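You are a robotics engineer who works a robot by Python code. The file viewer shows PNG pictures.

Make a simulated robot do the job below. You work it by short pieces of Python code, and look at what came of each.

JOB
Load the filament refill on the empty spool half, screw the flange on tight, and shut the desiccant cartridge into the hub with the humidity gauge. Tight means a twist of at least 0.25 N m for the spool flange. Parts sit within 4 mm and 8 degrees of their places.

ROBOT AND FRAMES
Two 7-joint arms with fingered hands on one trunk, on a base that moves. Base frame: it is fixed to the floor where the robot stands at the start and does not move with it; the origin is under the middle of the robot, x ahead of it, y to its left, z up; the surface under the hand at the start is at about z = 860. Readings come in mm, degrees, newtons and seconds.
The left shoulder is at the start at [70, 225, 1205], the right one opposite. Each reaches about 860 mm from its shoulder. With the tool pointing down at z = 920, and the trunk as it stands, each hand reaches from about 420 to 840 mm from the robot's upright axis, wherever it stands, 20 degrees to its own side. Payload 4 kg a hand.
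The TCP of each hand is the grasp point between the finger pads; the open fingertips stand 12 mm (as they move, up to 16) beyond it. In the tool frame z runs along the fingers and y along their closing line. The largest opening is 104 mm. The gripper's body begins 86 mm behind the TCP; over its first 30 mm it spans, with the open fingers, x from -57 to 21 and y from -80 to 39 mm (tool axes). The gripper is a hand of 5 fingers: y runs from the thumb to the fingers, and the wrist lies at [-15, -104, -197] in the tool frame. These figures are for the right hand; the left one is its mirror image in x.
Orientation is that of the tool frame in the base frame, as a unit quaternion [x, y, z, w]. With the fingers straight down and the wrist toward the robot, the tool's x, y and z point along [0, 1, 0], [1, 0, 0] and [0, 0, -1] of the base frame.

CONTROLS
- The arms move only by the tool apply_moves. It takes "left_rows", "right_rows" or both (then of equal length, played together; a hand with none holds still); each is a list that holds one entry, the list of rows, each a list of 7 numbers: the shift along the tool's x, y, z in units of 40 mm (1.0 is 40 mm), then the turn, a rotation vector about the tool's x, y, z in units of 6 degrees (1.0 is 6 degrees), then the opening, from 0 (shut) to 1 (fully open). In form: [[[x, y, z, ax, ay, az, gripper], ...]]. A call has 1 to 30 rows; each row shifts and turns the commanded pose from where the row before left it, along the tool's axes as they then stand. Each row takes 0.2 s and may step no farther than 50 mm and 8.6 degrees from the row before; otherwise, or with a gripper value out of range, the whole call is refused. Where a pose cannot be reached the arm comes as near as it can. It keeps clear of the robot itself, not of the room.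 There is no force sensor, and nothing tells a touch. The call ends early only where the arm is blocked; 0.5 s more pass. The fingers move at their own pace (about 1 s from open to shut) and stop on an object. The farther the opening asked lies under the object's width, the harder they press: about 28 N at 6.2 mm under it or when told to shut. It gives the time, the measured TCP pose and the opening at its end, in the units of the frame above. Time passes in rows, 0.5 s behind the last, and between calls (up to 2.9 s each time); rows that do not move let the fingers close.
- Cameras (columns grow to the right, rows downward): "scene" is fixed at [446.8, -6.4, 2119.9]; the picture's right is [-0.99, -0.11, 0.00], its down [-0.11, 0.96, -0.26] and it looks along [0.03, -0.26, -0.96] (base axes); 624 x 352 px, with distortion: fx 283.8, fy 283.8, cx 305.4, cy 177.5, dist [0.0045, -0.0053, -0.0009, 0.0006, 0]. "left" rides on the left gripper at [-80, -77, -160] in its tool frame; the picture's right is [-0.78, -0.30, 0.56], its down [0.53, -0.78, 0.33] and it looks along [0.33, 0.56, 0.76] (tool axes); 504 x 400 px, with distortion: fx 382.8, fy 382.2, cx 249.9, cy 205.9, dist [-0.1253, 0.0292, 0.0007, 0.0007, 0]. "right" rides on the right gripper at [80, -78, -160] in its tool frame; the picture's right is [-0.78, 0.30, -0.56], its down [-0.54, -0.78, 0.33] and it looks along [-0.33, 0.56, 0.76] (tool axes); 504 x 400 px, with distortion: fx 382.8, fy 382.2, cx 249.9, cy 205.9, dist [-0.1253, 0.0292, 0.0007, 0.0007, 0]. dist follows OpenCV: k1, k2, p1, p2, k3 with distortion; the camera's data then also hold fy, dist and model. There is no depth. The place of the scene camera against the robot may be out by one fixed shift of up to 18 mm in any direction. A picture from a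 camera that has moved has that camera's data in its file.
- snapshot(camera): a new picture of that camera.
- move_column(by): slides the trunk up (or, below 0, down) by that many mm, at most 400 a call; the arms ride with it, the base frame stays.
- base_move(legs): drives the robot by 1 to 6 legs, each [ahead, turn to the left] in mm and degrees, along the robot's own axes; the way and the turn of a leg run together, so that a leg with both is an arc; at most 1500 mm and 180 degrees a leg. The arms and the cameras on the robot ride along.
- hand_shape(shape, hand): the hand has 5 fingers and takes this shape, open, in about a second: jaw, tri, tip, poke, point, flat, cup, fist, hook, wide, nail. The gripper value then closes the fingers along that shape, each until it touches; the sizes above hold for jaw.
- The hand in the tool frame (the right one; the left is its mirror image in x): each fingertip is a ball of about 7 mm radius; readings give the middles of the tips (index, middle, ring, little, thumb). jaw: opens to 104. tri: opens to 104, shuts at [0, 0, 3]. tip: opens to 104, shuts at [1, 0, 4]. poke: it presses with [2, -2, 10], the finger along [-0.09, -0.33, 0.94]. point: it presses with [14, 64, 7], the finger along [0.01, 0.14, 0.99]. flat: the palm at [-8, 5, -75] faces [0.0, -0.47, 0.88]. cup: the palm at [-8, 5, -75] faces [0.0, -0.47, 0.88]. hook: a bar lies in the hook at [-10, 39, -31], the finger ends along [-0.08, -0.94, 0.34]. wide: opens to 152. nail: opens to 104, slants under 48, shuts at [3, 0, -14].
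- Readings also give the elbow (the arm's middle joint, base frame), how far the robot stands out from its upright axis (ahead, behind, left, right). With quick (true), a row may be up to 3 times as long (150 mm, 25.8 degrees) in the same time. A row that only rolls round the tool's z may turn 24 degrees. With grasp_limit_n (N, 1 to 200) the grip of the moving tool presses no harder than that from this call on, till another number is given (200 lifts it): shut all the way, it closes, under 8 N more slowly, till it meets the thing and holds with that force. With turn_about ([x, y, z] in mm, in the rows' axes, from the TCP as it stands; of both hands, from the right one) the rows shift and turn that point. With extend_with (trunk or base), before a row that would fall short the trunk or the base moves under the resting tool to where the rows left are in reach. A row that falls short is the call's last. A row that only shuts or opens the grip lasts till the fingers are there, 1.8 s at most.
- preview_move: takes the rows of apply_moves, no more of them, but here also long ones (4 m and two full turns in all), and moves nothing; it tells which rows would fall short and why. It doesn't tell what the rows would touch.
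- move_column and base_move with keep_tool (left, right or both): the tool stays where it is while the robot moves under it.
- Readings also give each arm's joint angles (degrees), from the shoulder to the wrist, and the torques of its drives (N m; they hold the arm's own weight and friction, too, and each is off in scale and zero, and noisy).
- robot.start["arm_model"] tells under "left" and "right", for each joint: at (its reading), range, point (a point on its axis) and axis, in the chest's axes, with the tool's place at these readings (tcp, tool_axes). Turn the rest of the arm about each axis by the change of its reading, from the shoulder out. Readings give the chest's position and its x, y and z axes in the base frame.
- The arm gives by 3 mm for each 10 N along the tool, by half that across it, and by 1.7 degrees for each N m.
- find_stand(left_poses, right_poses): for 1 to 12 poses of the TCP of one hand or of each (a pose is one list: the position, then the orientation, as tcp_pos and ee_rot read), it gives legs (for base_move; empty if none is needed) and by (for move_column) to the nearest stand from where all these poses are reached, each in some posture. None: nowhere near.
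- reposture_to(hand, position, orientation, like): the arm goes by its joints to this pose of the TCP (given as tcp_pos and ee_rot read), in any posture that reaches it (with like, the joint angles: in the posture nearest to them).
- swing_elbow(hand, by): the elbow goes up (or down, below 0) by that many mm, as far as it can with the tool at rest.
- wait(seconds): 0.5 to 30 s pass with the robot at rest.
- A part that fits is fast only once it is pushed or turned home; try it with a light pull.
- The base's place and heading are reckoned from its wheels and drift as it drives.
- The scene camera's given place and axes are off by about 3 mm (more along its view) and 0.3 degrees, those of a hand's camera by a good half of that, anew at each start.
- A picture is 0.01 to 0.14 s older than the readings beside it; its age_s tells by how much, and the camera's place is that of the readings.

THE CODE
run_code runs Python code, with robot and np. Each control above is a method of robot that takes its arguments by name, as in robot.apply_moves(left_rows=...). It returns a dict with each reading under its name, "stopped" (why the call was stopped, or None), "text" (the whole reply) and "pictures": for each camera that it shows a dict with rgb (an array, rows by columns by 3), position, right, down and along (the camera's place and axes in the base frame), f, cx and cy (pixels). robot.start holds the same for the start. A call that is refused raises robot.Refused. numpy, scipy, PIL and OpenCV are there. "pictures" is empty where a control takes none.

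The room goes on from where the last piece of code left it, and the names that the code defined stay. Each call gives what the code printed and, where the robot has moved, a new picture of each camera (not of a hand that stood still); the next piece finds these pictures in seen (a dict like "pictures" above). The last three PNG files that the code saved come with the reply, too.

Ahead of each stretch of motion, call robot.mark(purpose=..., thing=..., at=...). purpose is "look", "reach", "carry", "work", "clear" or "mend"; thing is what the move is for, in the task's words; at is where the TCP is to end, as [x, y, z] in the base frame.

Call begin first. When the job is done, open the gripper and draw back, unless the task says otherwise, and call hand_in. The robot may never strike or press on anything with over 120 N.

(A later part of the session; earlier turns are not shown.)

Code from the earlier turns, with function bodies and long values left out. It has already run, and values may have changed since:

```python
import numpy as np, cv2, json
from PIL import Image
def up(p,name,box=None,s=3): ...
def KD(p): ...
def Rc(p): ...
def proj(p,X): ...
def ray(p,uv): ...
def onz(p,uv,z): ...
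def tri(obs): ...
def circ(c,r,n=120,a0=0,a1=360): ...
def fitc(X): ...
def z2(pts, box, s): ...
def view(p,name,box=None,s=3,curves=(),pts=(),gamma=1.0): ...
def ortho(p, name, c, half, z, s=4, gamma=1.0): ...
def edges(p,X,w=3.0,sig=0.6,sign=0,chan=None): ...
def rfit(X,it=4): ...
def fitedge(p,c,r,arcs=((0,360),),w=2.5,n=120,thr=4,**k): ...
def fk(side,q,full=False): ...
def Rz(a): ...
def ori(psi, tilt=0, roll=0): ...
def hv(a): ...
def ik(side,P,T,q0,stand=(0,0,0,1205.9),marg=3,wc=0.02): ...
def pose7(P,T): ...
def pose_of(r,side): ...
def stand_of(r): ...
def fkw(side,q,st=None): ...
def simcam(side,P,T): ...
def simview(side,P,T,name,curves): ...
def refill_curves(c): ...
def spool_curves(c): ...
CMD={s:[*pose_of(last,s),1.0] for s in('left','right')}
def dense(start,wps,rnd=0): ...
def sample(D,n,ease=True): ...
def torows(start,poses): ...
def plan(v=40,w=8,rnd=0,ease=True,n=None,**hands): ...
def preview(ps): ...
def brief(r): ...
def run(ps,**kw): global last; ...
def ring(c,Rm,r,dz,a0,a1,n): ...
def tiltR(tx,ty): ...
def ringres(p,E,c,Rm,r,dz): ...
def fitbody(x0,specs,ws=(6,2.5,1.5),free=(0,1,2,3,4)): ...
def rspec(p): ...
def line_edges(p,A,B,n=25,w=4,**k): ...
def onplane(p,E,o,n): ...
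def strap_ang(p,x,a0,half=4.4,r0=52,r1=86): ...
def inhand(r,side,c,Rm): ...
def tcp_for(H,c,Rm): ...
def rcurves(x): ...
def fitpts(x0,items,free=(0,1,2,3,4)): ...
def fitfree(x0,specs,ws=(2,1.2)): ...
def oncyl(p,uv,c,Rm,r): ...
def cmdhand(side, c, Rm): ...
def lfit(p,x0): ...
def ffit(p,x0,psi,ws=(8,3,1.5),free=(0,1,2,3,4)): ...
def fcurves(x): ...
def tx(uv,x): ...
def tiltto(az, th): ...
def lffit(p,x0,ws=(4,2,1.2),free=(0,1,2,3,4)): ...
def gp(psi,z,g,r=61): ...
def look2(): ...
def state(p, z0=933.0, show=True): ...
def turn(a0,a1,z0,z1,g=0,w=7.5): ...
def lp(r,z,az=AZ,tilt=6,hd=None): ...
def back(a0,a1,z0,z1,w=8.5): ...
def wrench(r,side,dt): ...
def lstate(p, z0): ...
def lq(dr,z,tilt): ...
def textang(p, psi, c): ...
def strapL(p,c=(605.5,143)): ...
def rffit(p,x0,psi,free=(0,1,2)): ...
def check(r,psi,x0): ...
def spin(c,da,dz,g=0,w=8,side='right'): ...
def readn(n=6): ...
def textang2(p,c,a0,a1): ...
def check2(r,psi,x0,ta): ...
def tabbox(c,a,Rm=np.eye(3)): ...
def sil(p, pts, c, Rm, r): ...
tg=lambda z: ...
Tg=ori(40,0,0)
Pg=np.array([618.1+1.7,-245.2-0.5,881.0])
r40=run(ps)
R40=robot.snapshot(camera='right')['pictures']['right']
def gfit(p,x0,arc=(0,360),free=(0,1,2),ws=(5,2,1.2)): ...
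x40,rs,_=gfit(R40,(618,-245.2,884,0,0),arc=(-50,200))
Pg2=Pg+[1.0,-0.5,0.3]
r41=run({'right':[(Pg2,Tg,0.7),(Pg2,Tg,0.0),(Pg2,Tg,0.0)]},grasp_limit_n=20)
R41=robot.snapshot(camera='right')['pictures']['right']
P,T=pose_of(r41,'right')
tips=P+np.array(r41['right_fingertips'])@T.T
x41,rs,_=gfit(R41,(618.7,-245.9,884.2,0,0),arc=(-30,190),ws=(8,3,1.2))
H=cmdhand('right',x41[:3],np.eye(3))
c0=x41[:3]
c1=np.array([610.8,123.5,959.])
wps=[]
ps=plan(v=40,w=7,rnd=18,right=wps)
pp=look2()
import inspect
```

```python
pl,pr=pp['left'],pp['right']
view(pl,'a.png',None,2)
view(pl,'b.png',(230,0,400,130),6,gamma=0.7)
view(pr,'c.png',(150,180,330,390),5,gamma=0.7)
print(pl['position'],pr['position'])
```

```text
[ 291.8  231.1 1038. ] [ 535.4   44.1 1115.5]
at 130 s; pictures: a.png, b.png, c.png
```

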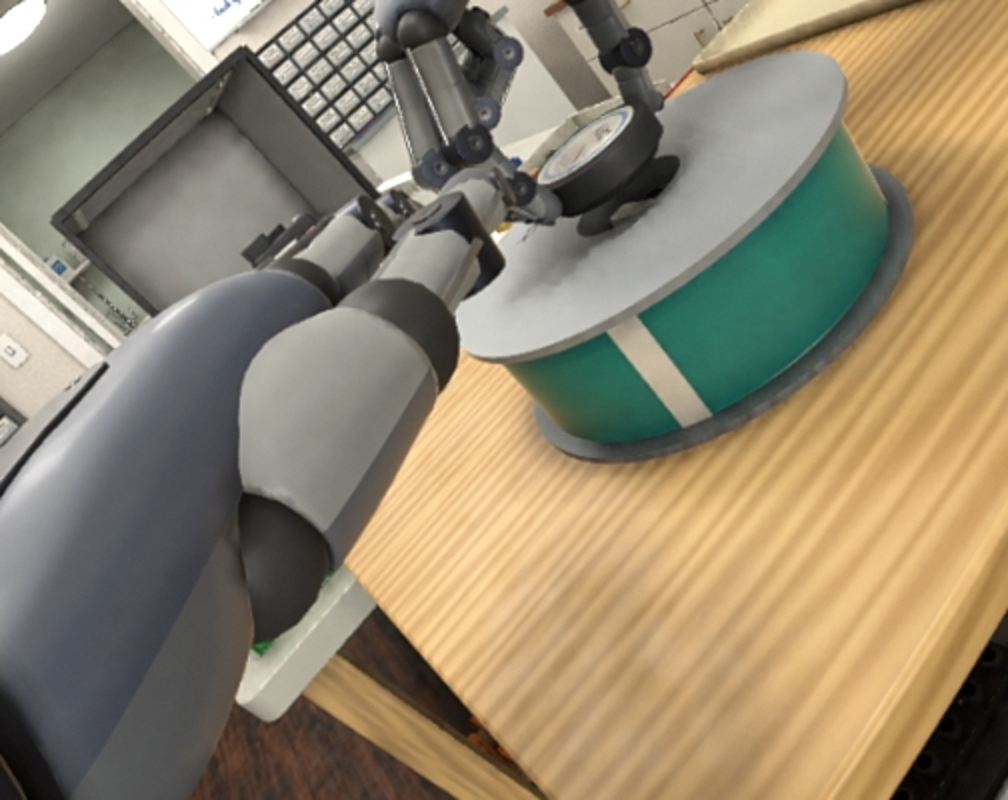

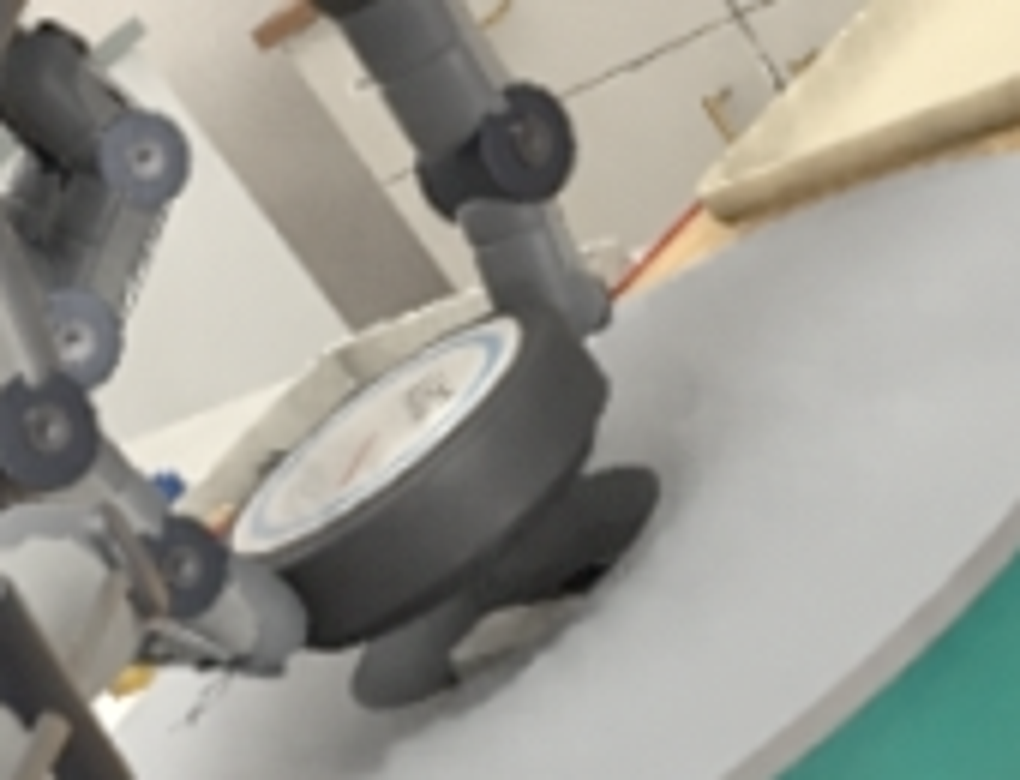

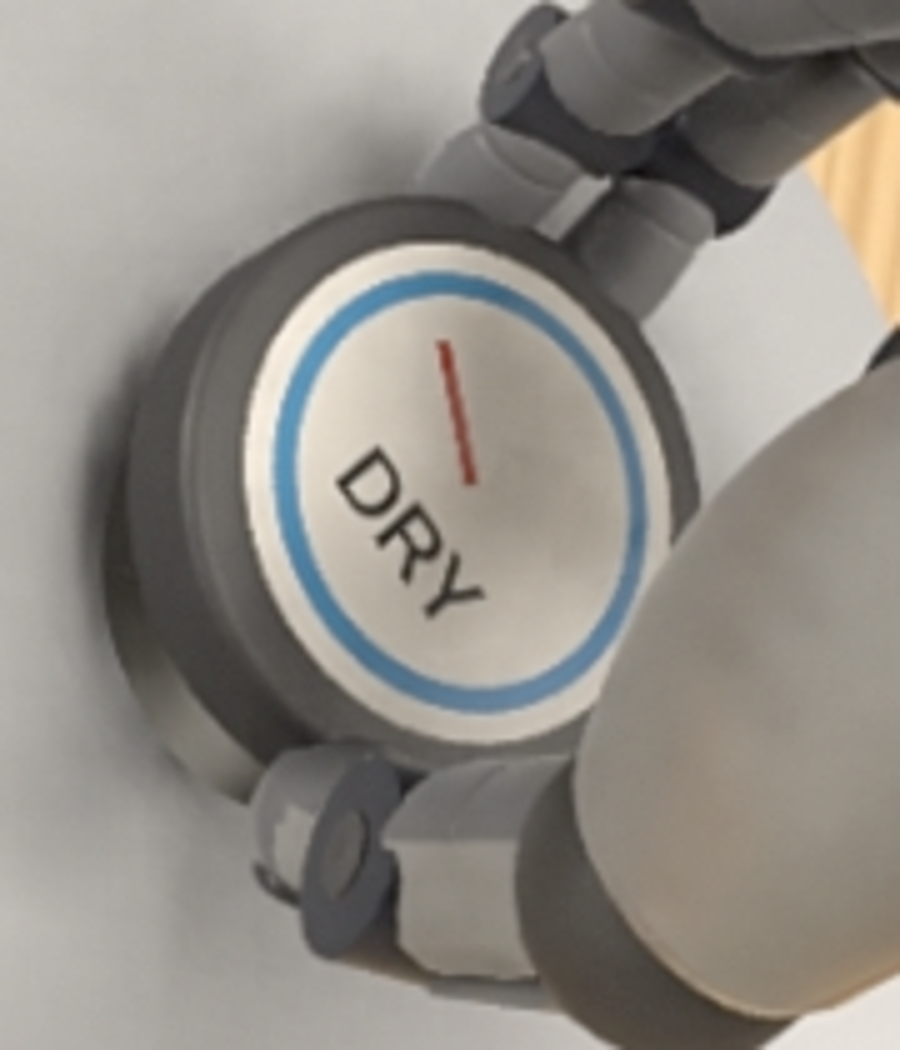

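```python
# dial outer edge hand-picked in right picture
box=(150,180,330,390)
E=z2([(440,243),(380,250),(310,293),(262,370),(245,460),(258,560),(305,650),(380,715),(470,742),(540,735),(670,500),(655,420),(610,335),(540,275)],box,5)
x,res=fitpts([609,123,957,0,0],[(pr,E,25,0)]);print(np.round(x,1),res)
xr,rs,Es=fitbody(x,[(pr,25,0,0,360,dict(thr=12,chan=(.33,.33,.33)))],ws=(2,1.2));print(np.round(xr,1),rs)
bl=(230,0,400,130)
El=z2([(505,318),(522,335),(500,385),(440,445),(370,500),(300,538),(250,552),(236,540),(255,495),(310,435),(380,378),(450,335)],bl,6)
xl,res=fitpts(xr,[(pl,El,25,0)]);print(np.round(xl,1),res)
xb,res=fitpts(xr,[(pl,El,25,0),(pr,E,25,0)]);print(np.round(xb,1),res)
view(pr,'c.png',box,5,gamma=0.7,curves=[ring(xr[:3],tiltR(*xr[3:]),25,0,0,360,100),ring(xr[:3],tiltR(*xr[3:]),30,0,0,360,100),ring(xr[:3],tiltR(*xr[3:]),30,-15,0,360,100),circ((610.8,123.5,927),27.3)])
view(pl,'b.png',bl,6,gamma=0.6,curves=[ring(xl[:3],tiltR(*xl[3:]),25,0,0,360,100),ring(xl[:3],tiltR(*xl[3:]),30,0,0,360,100),ring(xl[:3],tiltR(*xl[3:]),30,-15,0,360,100),circ((611.6,120.3,927),27.3)])
```

```text
[ 6.084e+02  1.264e+02  9.580e+02  7.000e-01 -2.000e-01] [ 0.1 -0.2 -0.2  0.2  0.2 -0.2 -0.2  0.1  0.3 -0.3  0.2 -0.1 -0.3  0.3]
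[ 6.084e+02  1.266e+02  9.577e+02  2.000e-01 -0.000e+00] [(132, 0.03, 0.22)]
[ 6.081e+02  1.229e+02  9.571e+02 -4.000e-01 -1.400e+00] [-0.2  0.2 -0.3 -0.  -0.1  0.2 -0.  -0.1  0.   0.1  0.1 -0.1]
[ 6.082e+02  1.262e+02  9.578e+02  1.000e-01 -8.000e-01] [-2.9 -3.3 -2.1 -1.2 -0.8  0.1  1.3  2.9  1.2  0.6  0.  -0.8 -0.4 -0.3
  0.2  0.9  1.1  0.6  0.4  0.5  0.5 -0.2 -0.4 -0.9 -1.2 -0.6]
at 130 s; pictures: c.png, b.png
```

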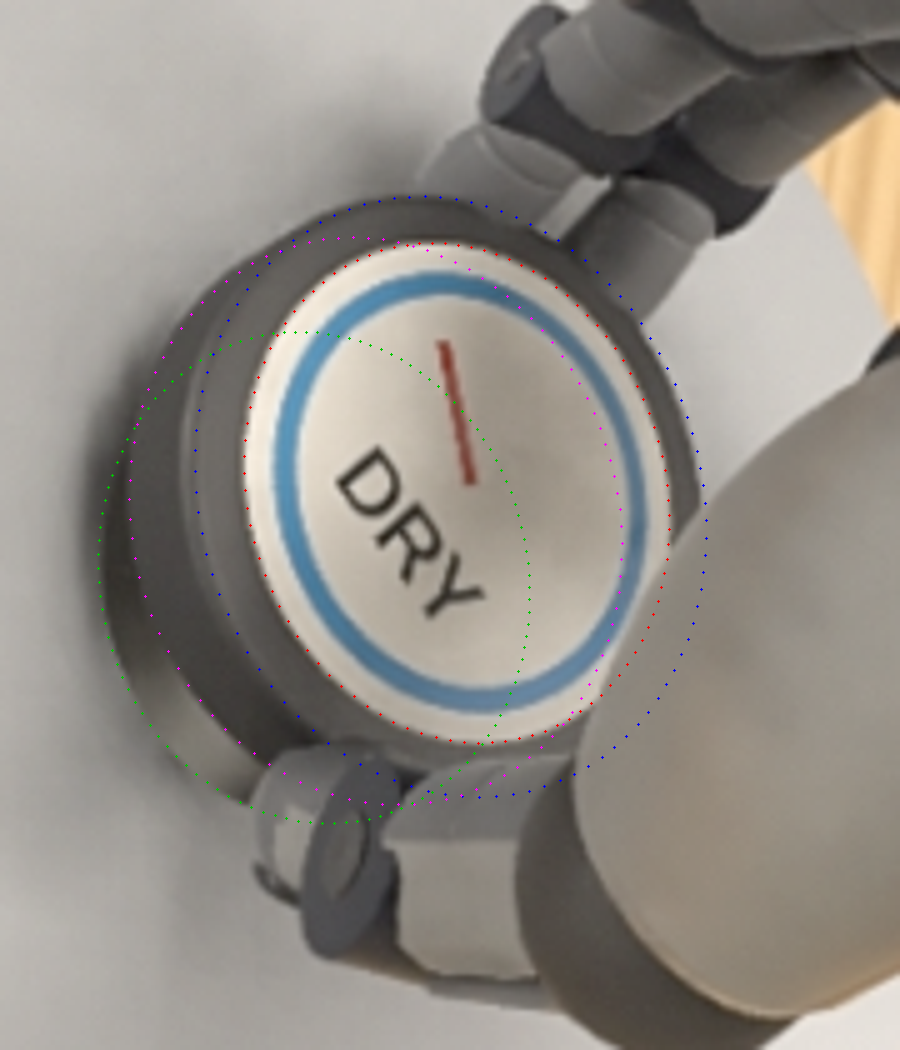

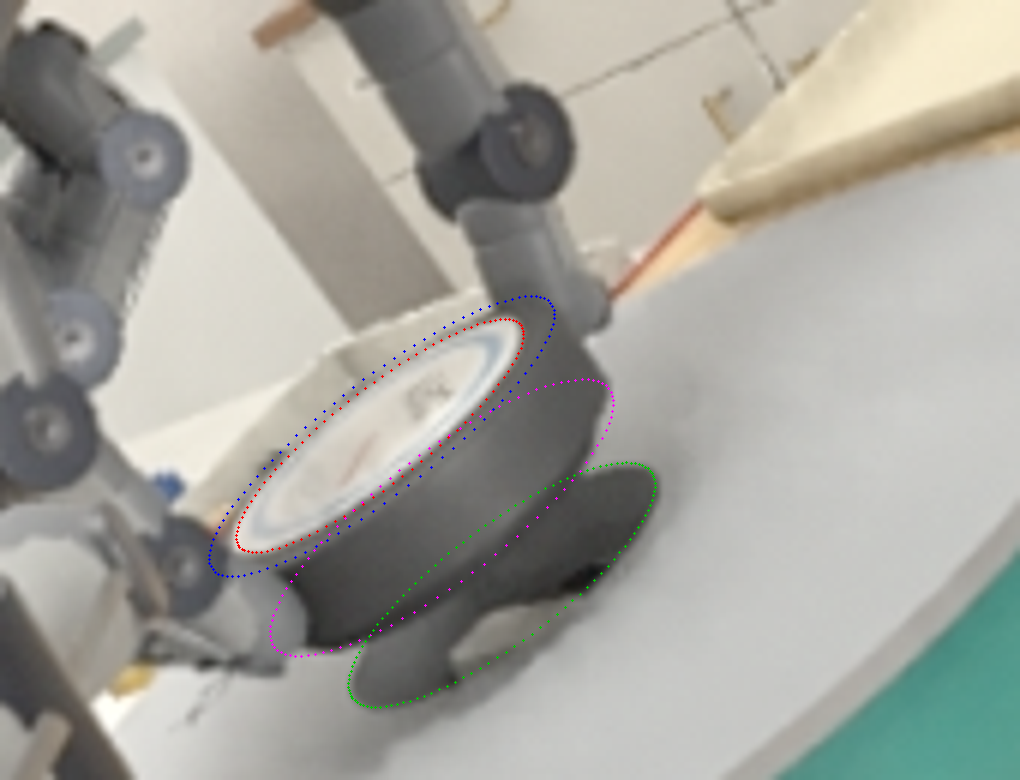

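```python
acc=np.mean([robot.snapshot(camera='left')['pictures']['left']['rgb'].astype(float) for _ in range(6)],0)
g=acc.mean(2)[45:125,270:350]
g=np.clip((g-15)/(110-15),0,1)**0.8*255
im=Image.fromarray(g.astype(np.uint8)).resize((960,960),Image.BICUBIC).convert('RGB'); im=np.array(im)
Image.fromarray(im).save('a.png')
bx=(270,45)
for c,col in ((ring(xl[:3],tiltR(0,0),30,-14,0,360,90),(255,0,255)),(ring(xl[:3],tiltR(0,0),27,-19,0,360,90),(255,0,0)),(circ((611.6,120.3,927),27.3,90),(0,200,0))):
    for q in (proj(pl,c)-bx+0.5)*12-0.5: cv2.circle(im,(int(q[0]),int(q[1])),2,col,-1)
Image.fromarray(im).save('b.png')
```

```text
at 130 s; pictures: a.png, b.png
```

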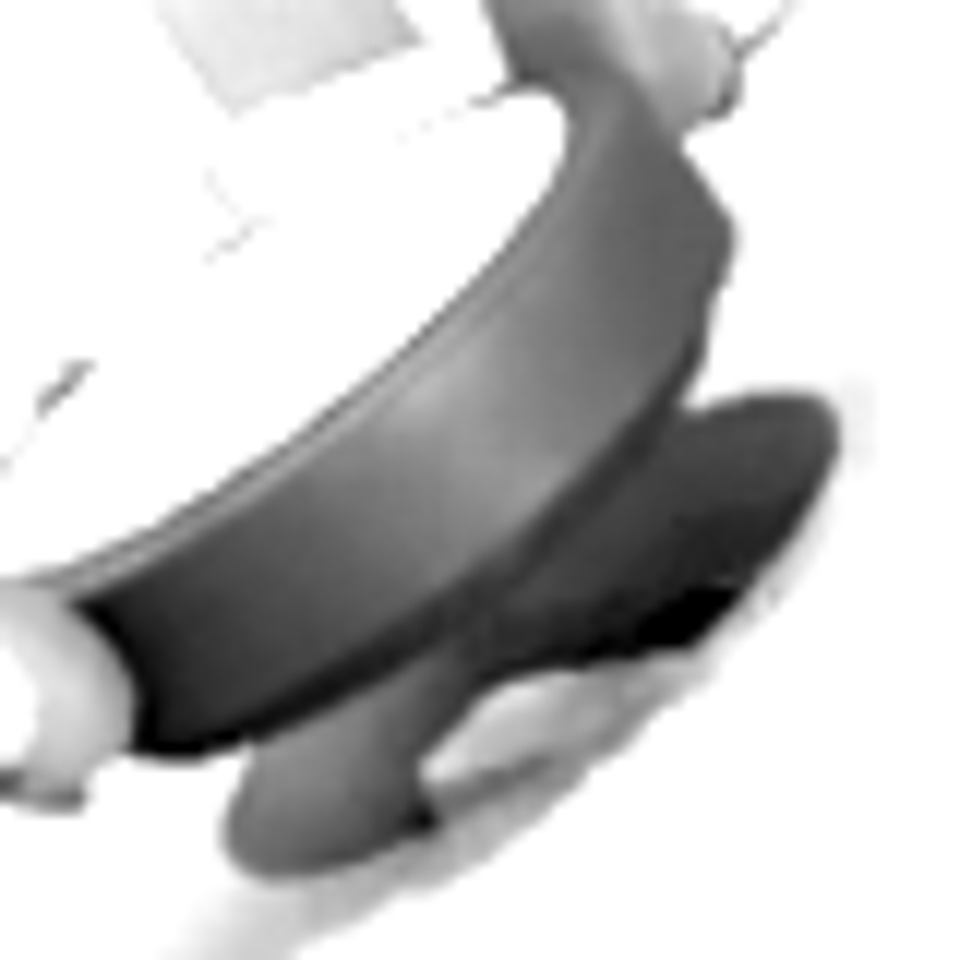

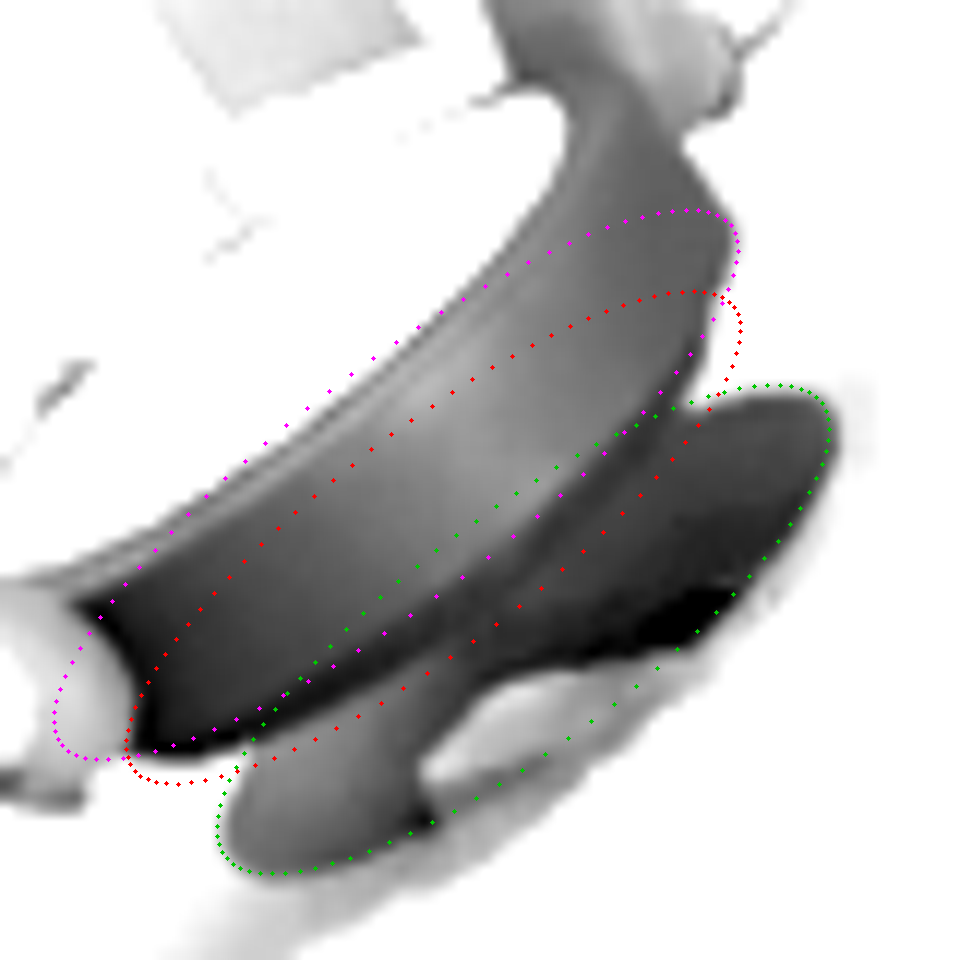

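```python
robot.mark(purpose="carry",thing="humidity gauge",at=[613,125,939])
P,T,g=CMD['right']
r=run({'right':[(P+[2.0,-2.0,-5],T,0),(P+[2.9,-2.9,-10.5],T,0)]})
r_free=r
pp=look2(); pl,pr=pp['left'],pp['right']
xr,rs,Es=fitbody([611.2,123.7,947.3,0,0],[(pr,25,0,0,360,dict(thr=12,chan=(.33,.33,.33)))],ws=(4,2,1.2));print(np.round(xr,1),rs)
xl,rs,Es=fitbody([611,120,946.7,0,0],[(pl,25,0,0,360,dict(thr=8,chan=(.33,.33,.33)))],ws=(2.5,1.5,1.2),free=(0,1,2));print(np.round(xl,1),rs)
view(pr,'c.png',box,5,gamma=0.7,curves=[ring(xr[:3],tiltR(*xr[3:]),25,0,0,360,100),circ((610.8,123.5,927),27.3)])
view(pl,'b.png',(260,30,360,130),9,gamma=0.6,curves=[ring(xl[:3],tiltR(*xl[3:]),25,0,0,360,100),circ((611.6,120.3,927),27.3)])
```

```text
t 130.9 stopped None
left [454.1 252.4 931.4] err [-0.9  0.4 -0.6] rot err [-0.21  0.21  0.1 ] w 96.1 
  q [54.1, 59.5, -84.9, 134.3, 6.7, -34.0, 60.5] tq [10.24, 3.46, 6.12, 1.79, -0.08, 0.61, 0.02] 
  tips [[-11.7, 96.1, -25.2], [9.8, 106.1, -19.6], [32.7, 98.5, -24.0], [54.9, 75.2, -36.3], [-40.2, 55.7, -46.8]]
right [612.2 124.9 945.7] err [-2.7  0.3 -1.5] rot err [-0.22 -0.24 -0.19] w 49.4 
  q [96.7, 46.8, -109.9, 102.0, 106.3, -39.7, -24.7] tq [14.16, -0.11, 7.53, 0.04, 0.18, 0.81, -0.03] 
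  tips [[8.9, 32.9, 4.1], [-8.4, 33.7, 3.9], [-24.8, -3.7, -65.1], [-36.8, -4.7, -70.9], [0.4, -33.5, 2.9]]
[ 6.114e+02  1.244e+02  9.469e+02  3.000e-01 -1.000e-01] [(132, 0.03, 0.23)]
[608.  121.2 947.5   0.    0. ] [(144, -0.02, 0.22)]
at 131 s; pictures: scene, right, c.png, b.png
```

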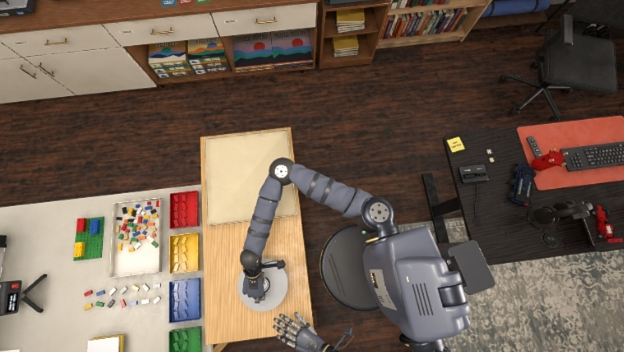

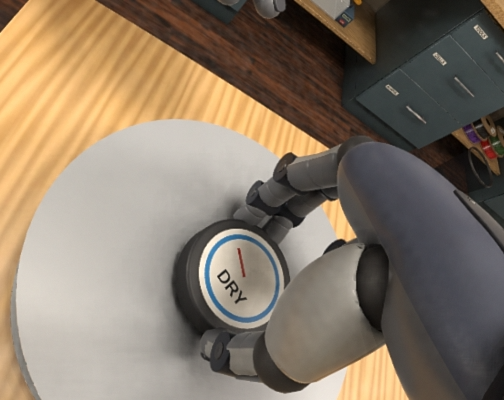

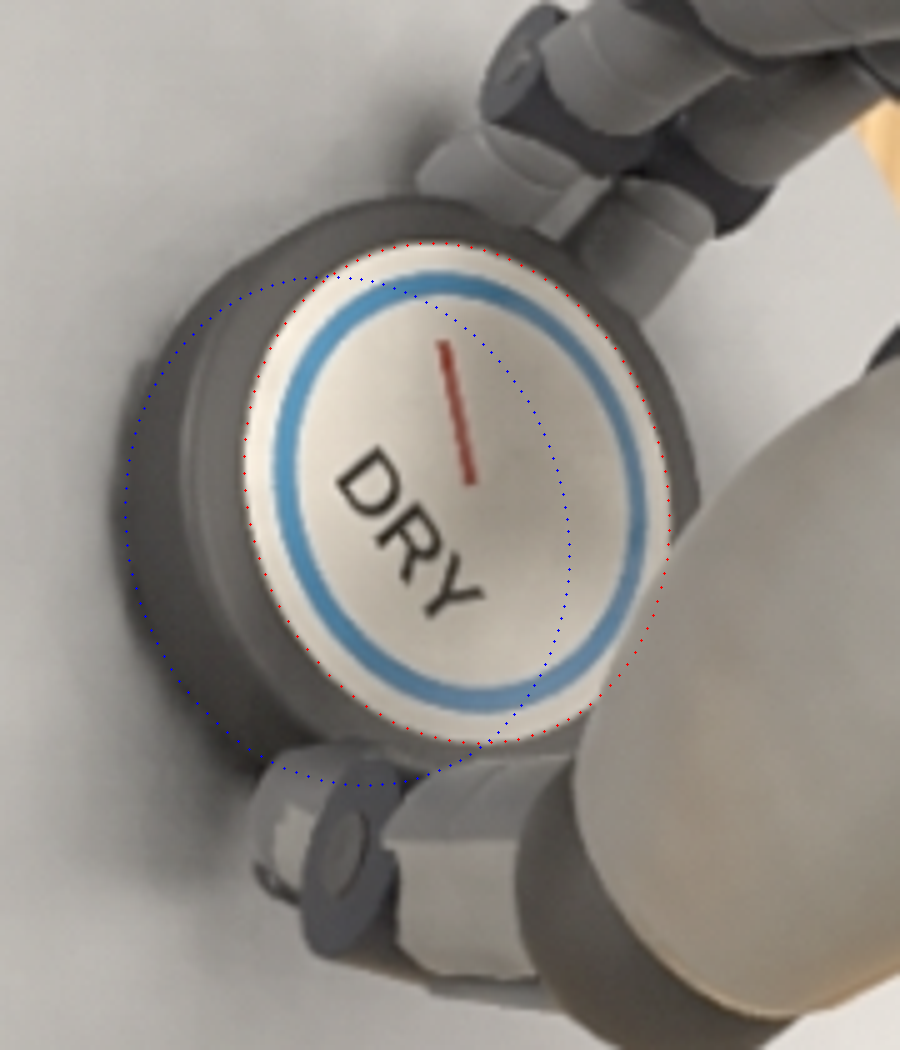

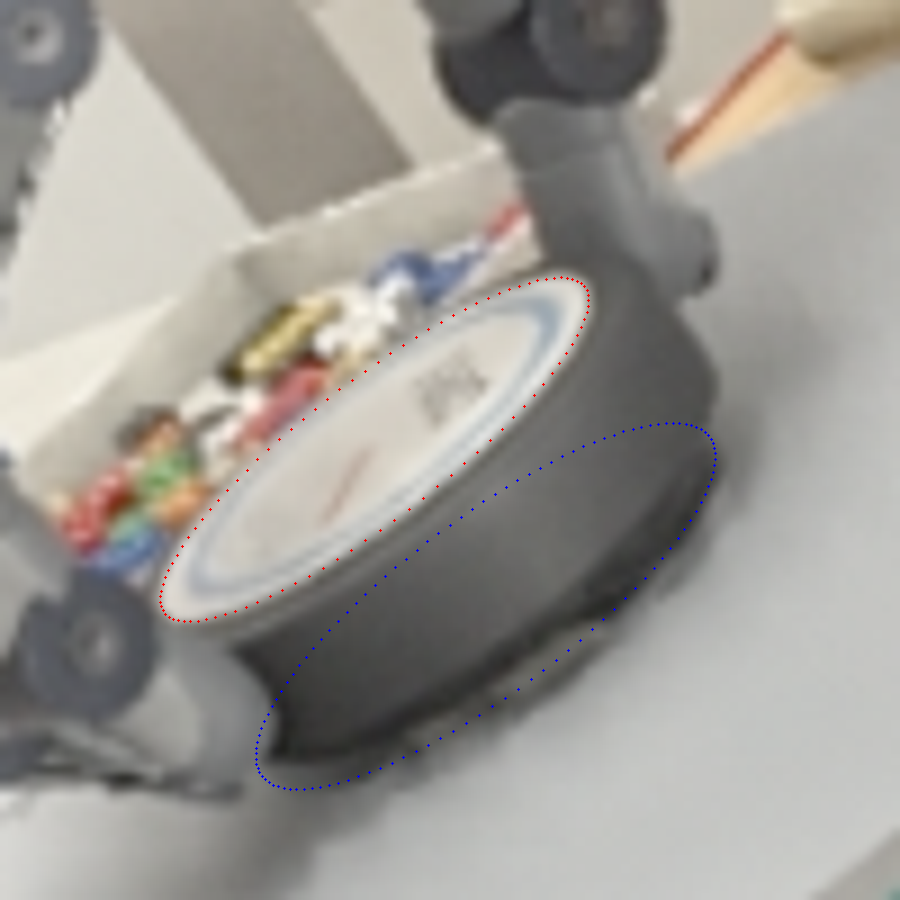

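```python
robot.mark(purpose="work",thing="humidity gauge",at=[612,124,939])
P,T,g=CMD['right']
r=run({'right':[(P+[0,-0.5,-3],T,0),(P+[0,-0.6,-6],T,0),(P+[0,-0.6,-8.5],T,0),(P+[0,-0.6,-10.5],T,0)]})
print([k for k in r.keys()])
tk=[k for k in r if 'torque' in k and 'right' in k][0]
print(wrench(r,'right',np.array(r[tk])-np.array(r_free[tk])))
pp=look2(); pl,pr=pp['left'],pp['right']
xr,rs,Es=fitbody([611.2,123.7,941.3,0,0],[(pr,25,0,0,360,dict(thr=12,chan=(.33,.33,.33)))],ws=(4,2,1.2));print(np.round(xr,1),rs)
xl,rs,Es=fitbody([610,120,941.7,0,0],[(pl,25,0,0,360,dict(thr=8,chan=(.33,.33,.33)))],ws=(2.5,1.5,1.2),free=(0,1,2));print(np.round(xl,1),rs)
view(pr,'c.png',box,5,gamma=0.7,curves=[ring(xr[:3],tiltR(*xr[3:]),25,0,0,360,100),circ((610.8,123.5,927),30)])
view(pl,'b.png',(260,30,360,130),9,gamma=0.6,curves=[ring(xl[:3],tiltR(*xl[3:]),25,0,0,360,100),circ((611.6,120.3,927),30)])
```

```text
t 132.0 stopped None
left [453.5 252.2 931.7] err [-1.5  0.2 -0.3] rot err [-0.21  0.21  0.1 ] w 96.1 
  q [54.1, 59.4, -84.9, 134.3, 6.7, -34.0, 60.5] tq [9.91, 3.29, 5.72, 1.98, -0.15, 0.71, -0.01] 
  tips [[-11.7, 96.1, -25.2], [9.8, 106.1, -19.6], [32.7, 98.5, -24.0], [54.9, 75.2, -36.3], [-40.2, 55.7, -46.8]]
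right [613.2 123.7 938.7] err [-1.7 -0.3  2. ] rot err [ 0.01 -0.34 -0.19] w 49.0 
  q [95.5, 46.7, -109.9, 101.5, 105.9, -38.9, -25.2] tq [11.72, -0.09, 5.81, -0.17, -0.03, 0.44, -0.13] 
  tips [[8.9, 32.9, 4.1], [-8.4, 33.7, 3.9], [-24.8, -3.7, -65.1], [-36.8, -4.7, -70.9], [0.4, -33.5, 2.9]]
['stopped', 'text', 'time_s', 'left_tcp_pos', 'left_ee_rot', 'left_width', 'left_shape', 'left_fingertips', 'left_joint angles', 'left_joint torques', 'left_elbow', 'right_tcp_pos', 'right_ee_rot', 'right_width', 'right_shape', 'right_fingertips', 'right_joint angles', 'right_joint torques', 'right_elbow', "right joints allow a turn about the tool's z of", 'trunk travel left (down, up)', 'robot x, y, heading', 'stands out', 'chest position', 'chest axes', 'pictures']
(array([ 1. ,  0.3, -5.1]), array([0.07, 0.2 , 0.18]))
[6.126e+02 1.245e+02 9.401e+02 5.000e-01 1.000e-01] [(132, 0.03, 0.25)]
[607.3 122.2 943.2   0.    0. ] [(144, -0.4, 0.63)]
at 132 s; pictures: scene, right, c.png, b.png
```

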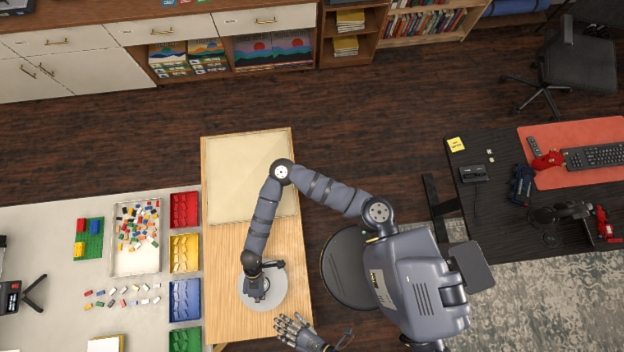

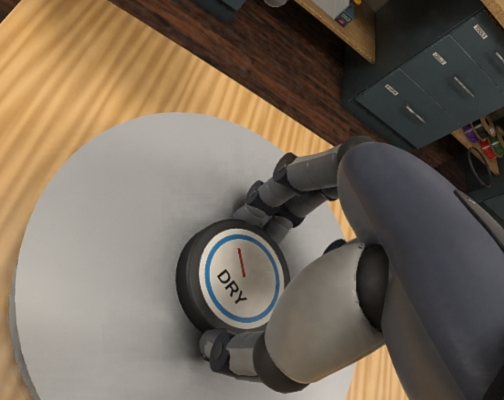

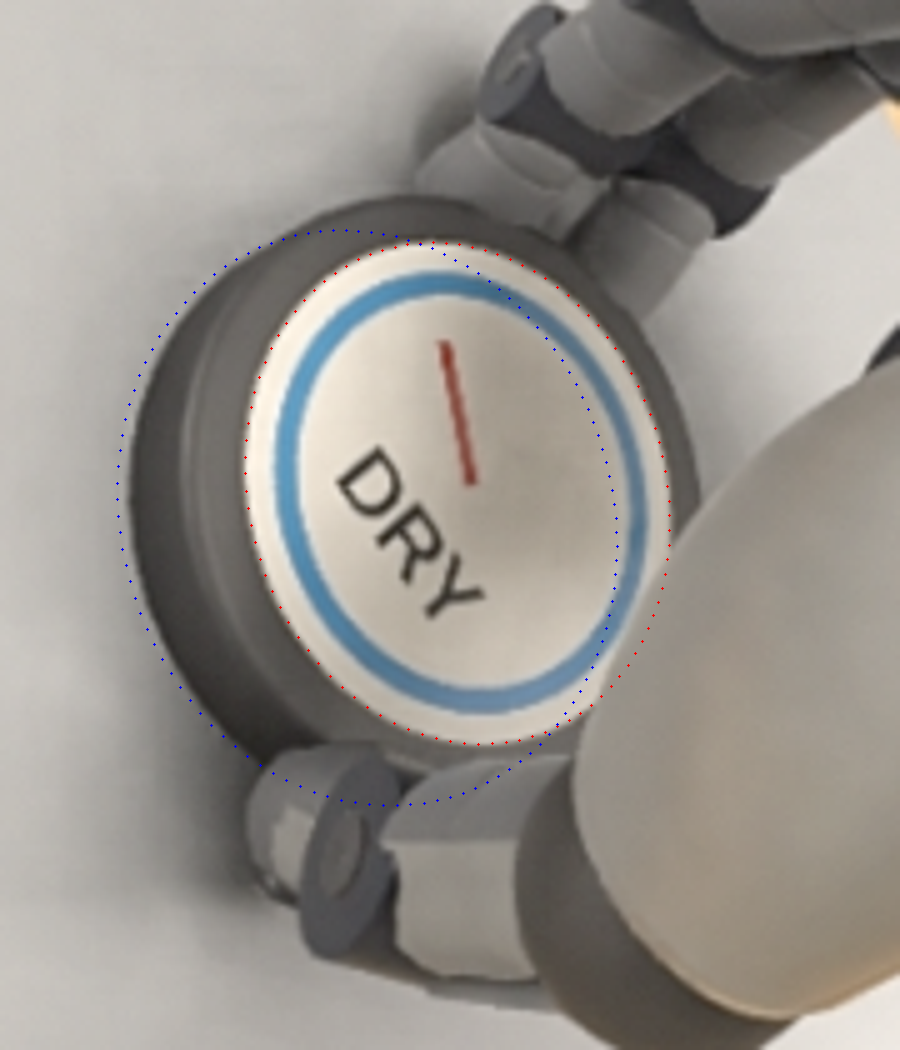

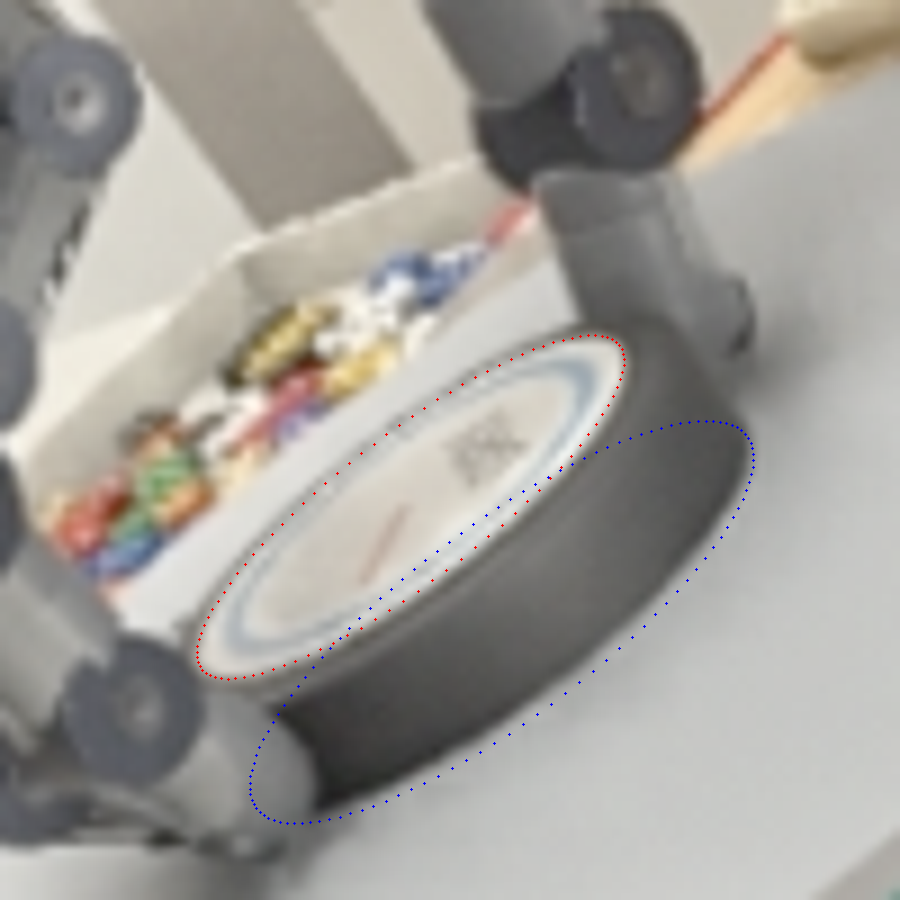

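```python
r_p1=r; pl1,pr1=pl,pr
pls=[robot.snapshot(camera='left')['pictures']['left'] for _ in range(5)]
pa=dict(pls[0]); pa['rgb']=np.mean([q['rgb'].astype(float) for q in pls],0).astype(np.uint8)
kw=dict(thr=8,chan=(.33,.33,.33))
# flange top rim in this picture
xf,rs,Es=fitbody([611.6,120.3,927,0,0],[(pa,100,0,110,250,dict(thr=3)),(pa,100,0,250,300,dict(thr=3))],ws=(1.5,1.2),free=(0,1,2));print('flange',np.round(xf,1),rs)
for z0 in (940,941,942):
    xl,rs,Es=fitbody([611,120.5,z0,0,0],[(pa,25,0,100,240,kw),(pa,25,0,240,290,kw),(pa,25,0,30,100,kw)],ws=(1.5,1.2,1.0),free=(0,1,2));print(np.round(xl,1),rs)
for z0 in (926,927,928):
    xe,rs,Es=fitbody([611.6,120.3,z0,0,0],[(pa,30,0,125,235,kw)],ws=(2,1.5,1.0),free=(2,));print('lower edge',np.round(xe,1),rs)
view(pa,'b.png',(260,30,360,130),9,gamma=0.6)
view(pa,'a.png',(220,10,440,200),4,gamma=0.8,curves=[circ(xf[:3],100,200)])
```

```text
flange [610.6 120.7 928.4   0.    0. ] [(56, 0.01, 0.2), (20, -0.27, 0.43)]
[610.2 121.2 942.1   0.    0. ] [(56, -0.06, 0.13), (20, 0.03, 0.08), (28, 0.01, 0.25)]
[610.1 121.2 942.1   0.    0. ] [(56, -0.06, 0.14), (20, 0.03, 0.07), (28, 0.01, 0.26)]
[610.2 121.2 942.1   0.    0. ] [(56, -0.06, 0.13), (20, 0.03, 0.08), (28, 0.01, 0.26)]
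lower edge [611.6 120.3 928.    0.    0. ] [(44, -0.02, 0.12)]
lower edge [611.6 120.3 928.    0.    0. ] [(44, -0.02, 0.12)]
lower edge [611.6 120.3 928.    0.    0. ] [(44, -0.02, 0.12)]
at 132 s; pictures: b.png, a.png
```

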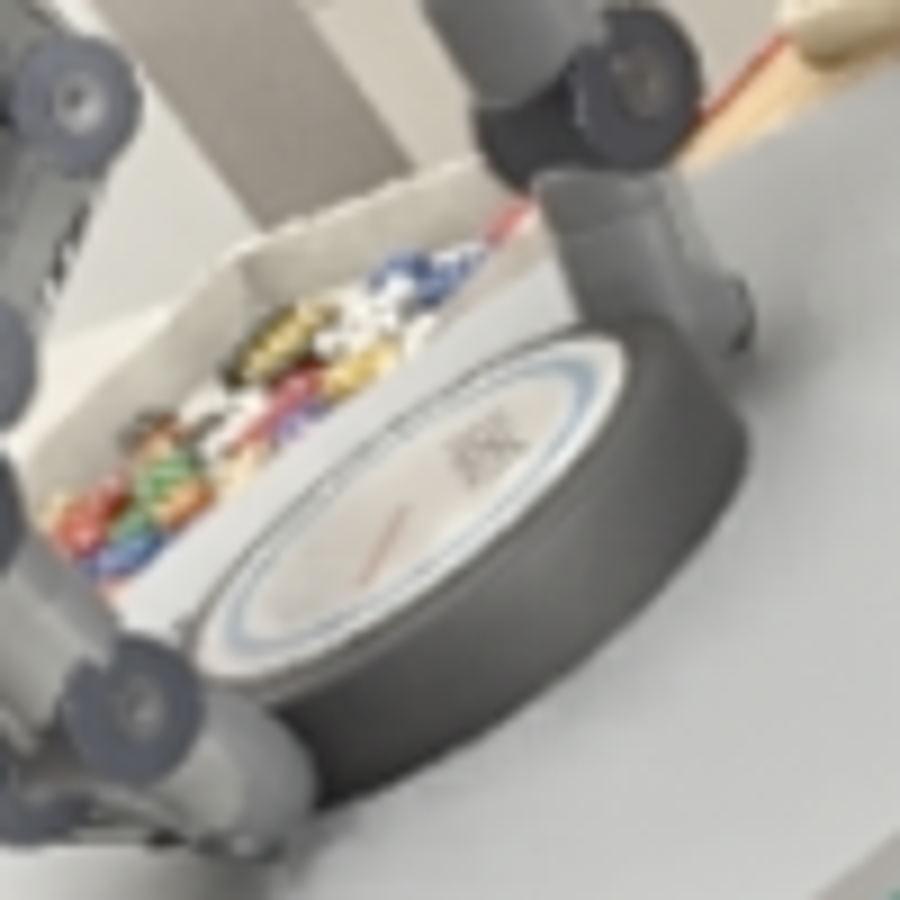

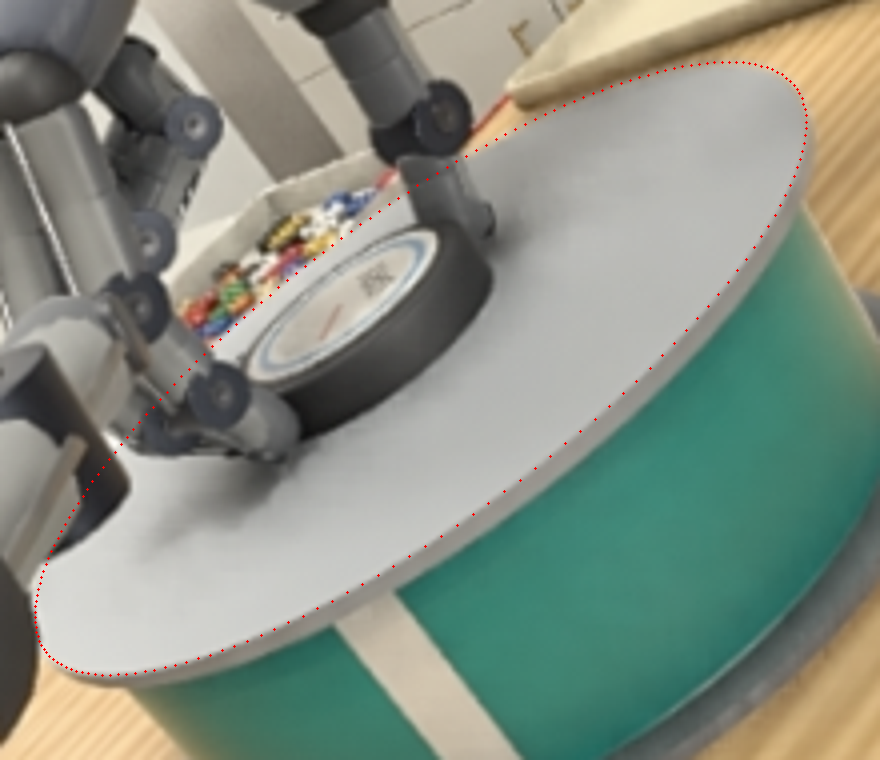

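```python
robot.mark(purpose="work",thing="humidity gauge",at=[613,124,939])
P,T,g=CMD['right']; Pseat=P.copy()
r=run({'right':[(P+[0,0,-2],T,0),(P+[0,0,-3.5],T,0),(P+[0,0,-3.5],T,0),(P+[0,0,-3.5],T,0),(P+[0,0,1],T,0),(P+[0,0,4.5],T,0),(P+[0,0,6.5],T,0)]})
print(wrench(r,'right',np.array(r[tk])-np.array(r_free[tk])))
def lmeas(z0=942):
    pls=[robot.snapshot(camera='left')['pictures']['left'] for _ in range(4)]
    pa=dict(pls[0]); pa['rgb']=np.mean([q['rgb'].astype(float) for q in pls],0).astype(np.uint8)
    kw=dict(thr=8,chan=(.33,.33,.33))
    xf,rs,Es=fitbody([610.6,120.7,928,0,0],[(pa,100,0,110,250,dict(thr=3)),(pa,100,0,250,300,dict(thr=3))],ws=(1.5,1.2),free=(0,1,2));print('flange',np.round(xf,1),rs)
    for z in (z0-1,z0+1,z0+3):
        xl,rs,Es=fitbody([610.5,121,z,0,0],[(pa,25,0,100,240,kw),(pa,25,0,240,290,kw),(pa,25,0,30,100,kw)],ws=(1.5,1.2,1.0),free=(0,1,2));print('dial',np.round(xl,1),rs)
    xe,rs,Es=fitbody([xf[0],xf[1],xf[2],0,0],[(pa,30,0,125,235,kw)],ws=(2,1.5,1.0),free=(2,));print('lower edge',np.round(xe,1),rs)
    return pa
pa2=lmeas()
view(pa2,'b.png',(260,30,360,130),9,gamma=0.6)
```

```text
t 133.5 stopped None
left [454.6 252.5 932.2] err [-0.4  0.5  0.2] rot err [-0.21  0.21  0.1 ] w 96.1 
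  q [54.6, 59.6, -84.9, 134.6, 7.3, -34.3, 60.4] tq [10.61, 3.43, 6.0, 2.09, -0.08, 0.69, -0.01] 
  tips [[-11.7, 96.1, -25.2], [9.8, 106.1, -19.6], [32.7, 98.5, -24.0], [54.9, 75.2, -36.3], [-40.2, 55.7, -46.8]]
right [612.6 124.  938.9] err [-2.3 -0.  -4.3] rot err [-0.46 -0.02 -0.07] w 49.0 
  q [97.2, 46.5, -111.3, 101.8, 107.1, -38.7, -25.4] tq [16.03, -0.24, 8.94, 0.9, 0.6, 0.53, 0.19] 
  tips [[8.9, 32.9, 4.1], [-8.4, 33.7, 3.9], [-24.8, -3.7, -65.1], [-36.8, -4.7, -70.9], [1.1, -33.5, 2.7]]
(array([-2.6, -1.1,  5.9]), array([-0.51, -0.15, -0.18]))
flange [610.6 121.  926.9   0.    0. ] [(56, 0.01, 0.19), (20, -0.33, 0.6)]
dial [609.4 121.7 940.7   0.    0. ] [(56, -0.04, 0.11), (20, 0.02, 0.06), (28, 0.02, 0.22)]
dial [617.1 119.3 940.5   0.    0. ] [(45, 0.17, 0.8), (20, 0.13, 0.65), (28, -0.07, 0.73)]
dial [623.9 117.4 939.2   0.    0. ] [(47, 0.22, 0.79), (20, 0.03, 0.59), (27, -0.14, 0.68)]
lower edge [610.6 121.  926.8   0.    0. ] [(44, -0.01, 0.11)]
at 134 s; pictures: scene, b.png
```

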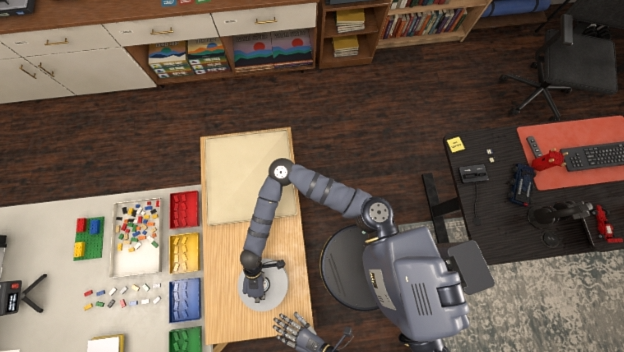

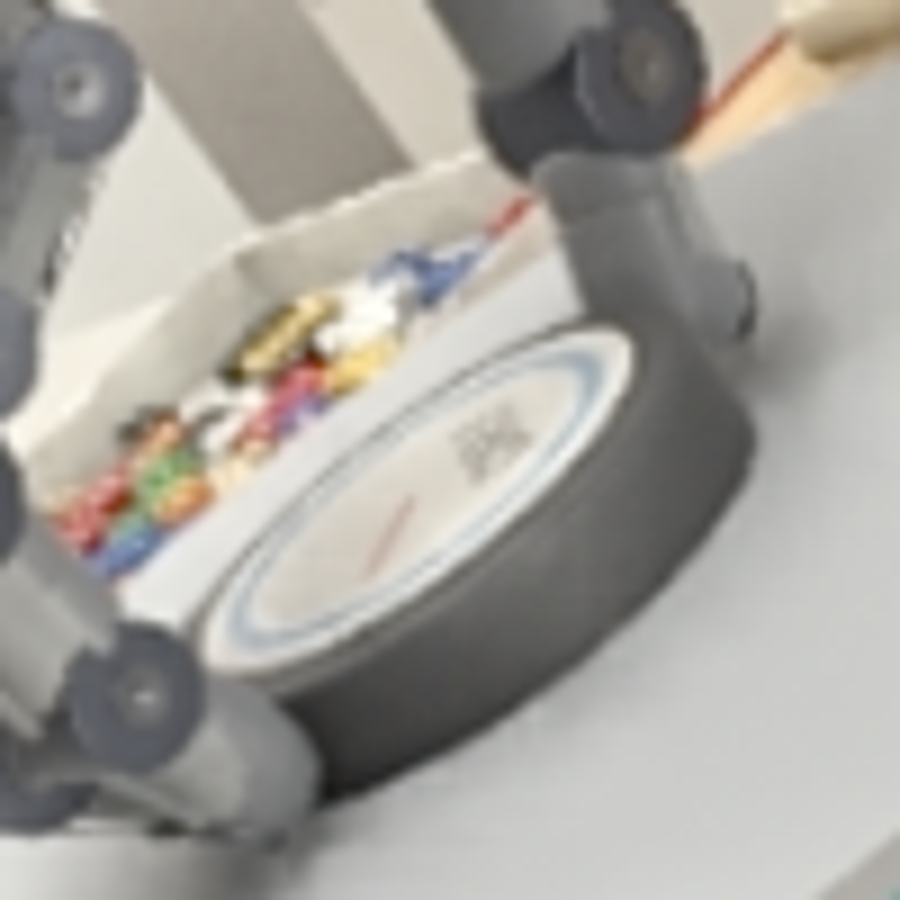

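```python
P,T,g=CMD['right']
r=run({'right':[(P+[0,0,2],T,0)]})
print(wrench(r,'right',np.array(r[tk])-np.array(r_free[tk])))
pa3=lmeas(941)
view(pa3,'b.png',(260,30,360,130),9,gamma=0.6)
```

```text
t 135.0 stopped None
left [453.9 252.3 932.4] err [-1.1  0.3  0.4] rot err [-0.21  0.21  0.1 ] w 96.1 
  q [54.5, 59.5, -84.9, 134.6, 7.2, -34.2, 60.4] tq [11.13, 2.49, 6.29, 2.2, -0.16, 0.58, 0.05] 
  tips [[-11.7, 96.1, -25.2], [9.8, 106.1, -19.6], [32.7, 98.5, -24.0], [54.9, 75.2, -36.3], [-40.2, 55.7, -46.8]]
right [613.3 123.5 940.1] err [-1.6 -0.5 -5.1] rot err [-0.34 -0.13  0.04] w 48.8 
  q [97.3, 46.7, -111.0, 101.8, 107.4, -39.2, -25.6] tq [14.17, -0.45, 7.33, 0.22, 0.28, 0.53, 0.04] 
  tips [[8.8, 33.7, 3.8], [-8.4, 33.7, 3.9], [-24.8, -3.7, -65.1], [-36.8, -4.7, -70.9], [2.1, -35.2, 3.0]]
(array([-0.2,  0.6,  0.4]), array([-0.39,  0.12,  0.05]))
flange [609.8 119.9 927.5   0.    0. ] [(56, 0.01, 0.18), (20, -0.33, 0.48)]
dial [616.5 120.2 940.3   0.    0. ] [(50, -0.25, 0.69), (15, -0.14, 0.78), (21, -0.12, 0.66)]
dial [609.6 119.7 943.9   0.    0. ] [(56, -0.02, 0.12), (20, -0.12, 0.19), (28, 0.05, 0.1)]
dial [609.5 119.7 943.9   0.    0. ] [(56, -0.02, 0.13), (20, -0.12, 0.18), (28, 0.02, 0.22)]
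lower edge [609.8 119.9 928.5   0.    0. ] [(44, -0.12, 0.49)]
at 135 s; pictures: scene, b.png
```

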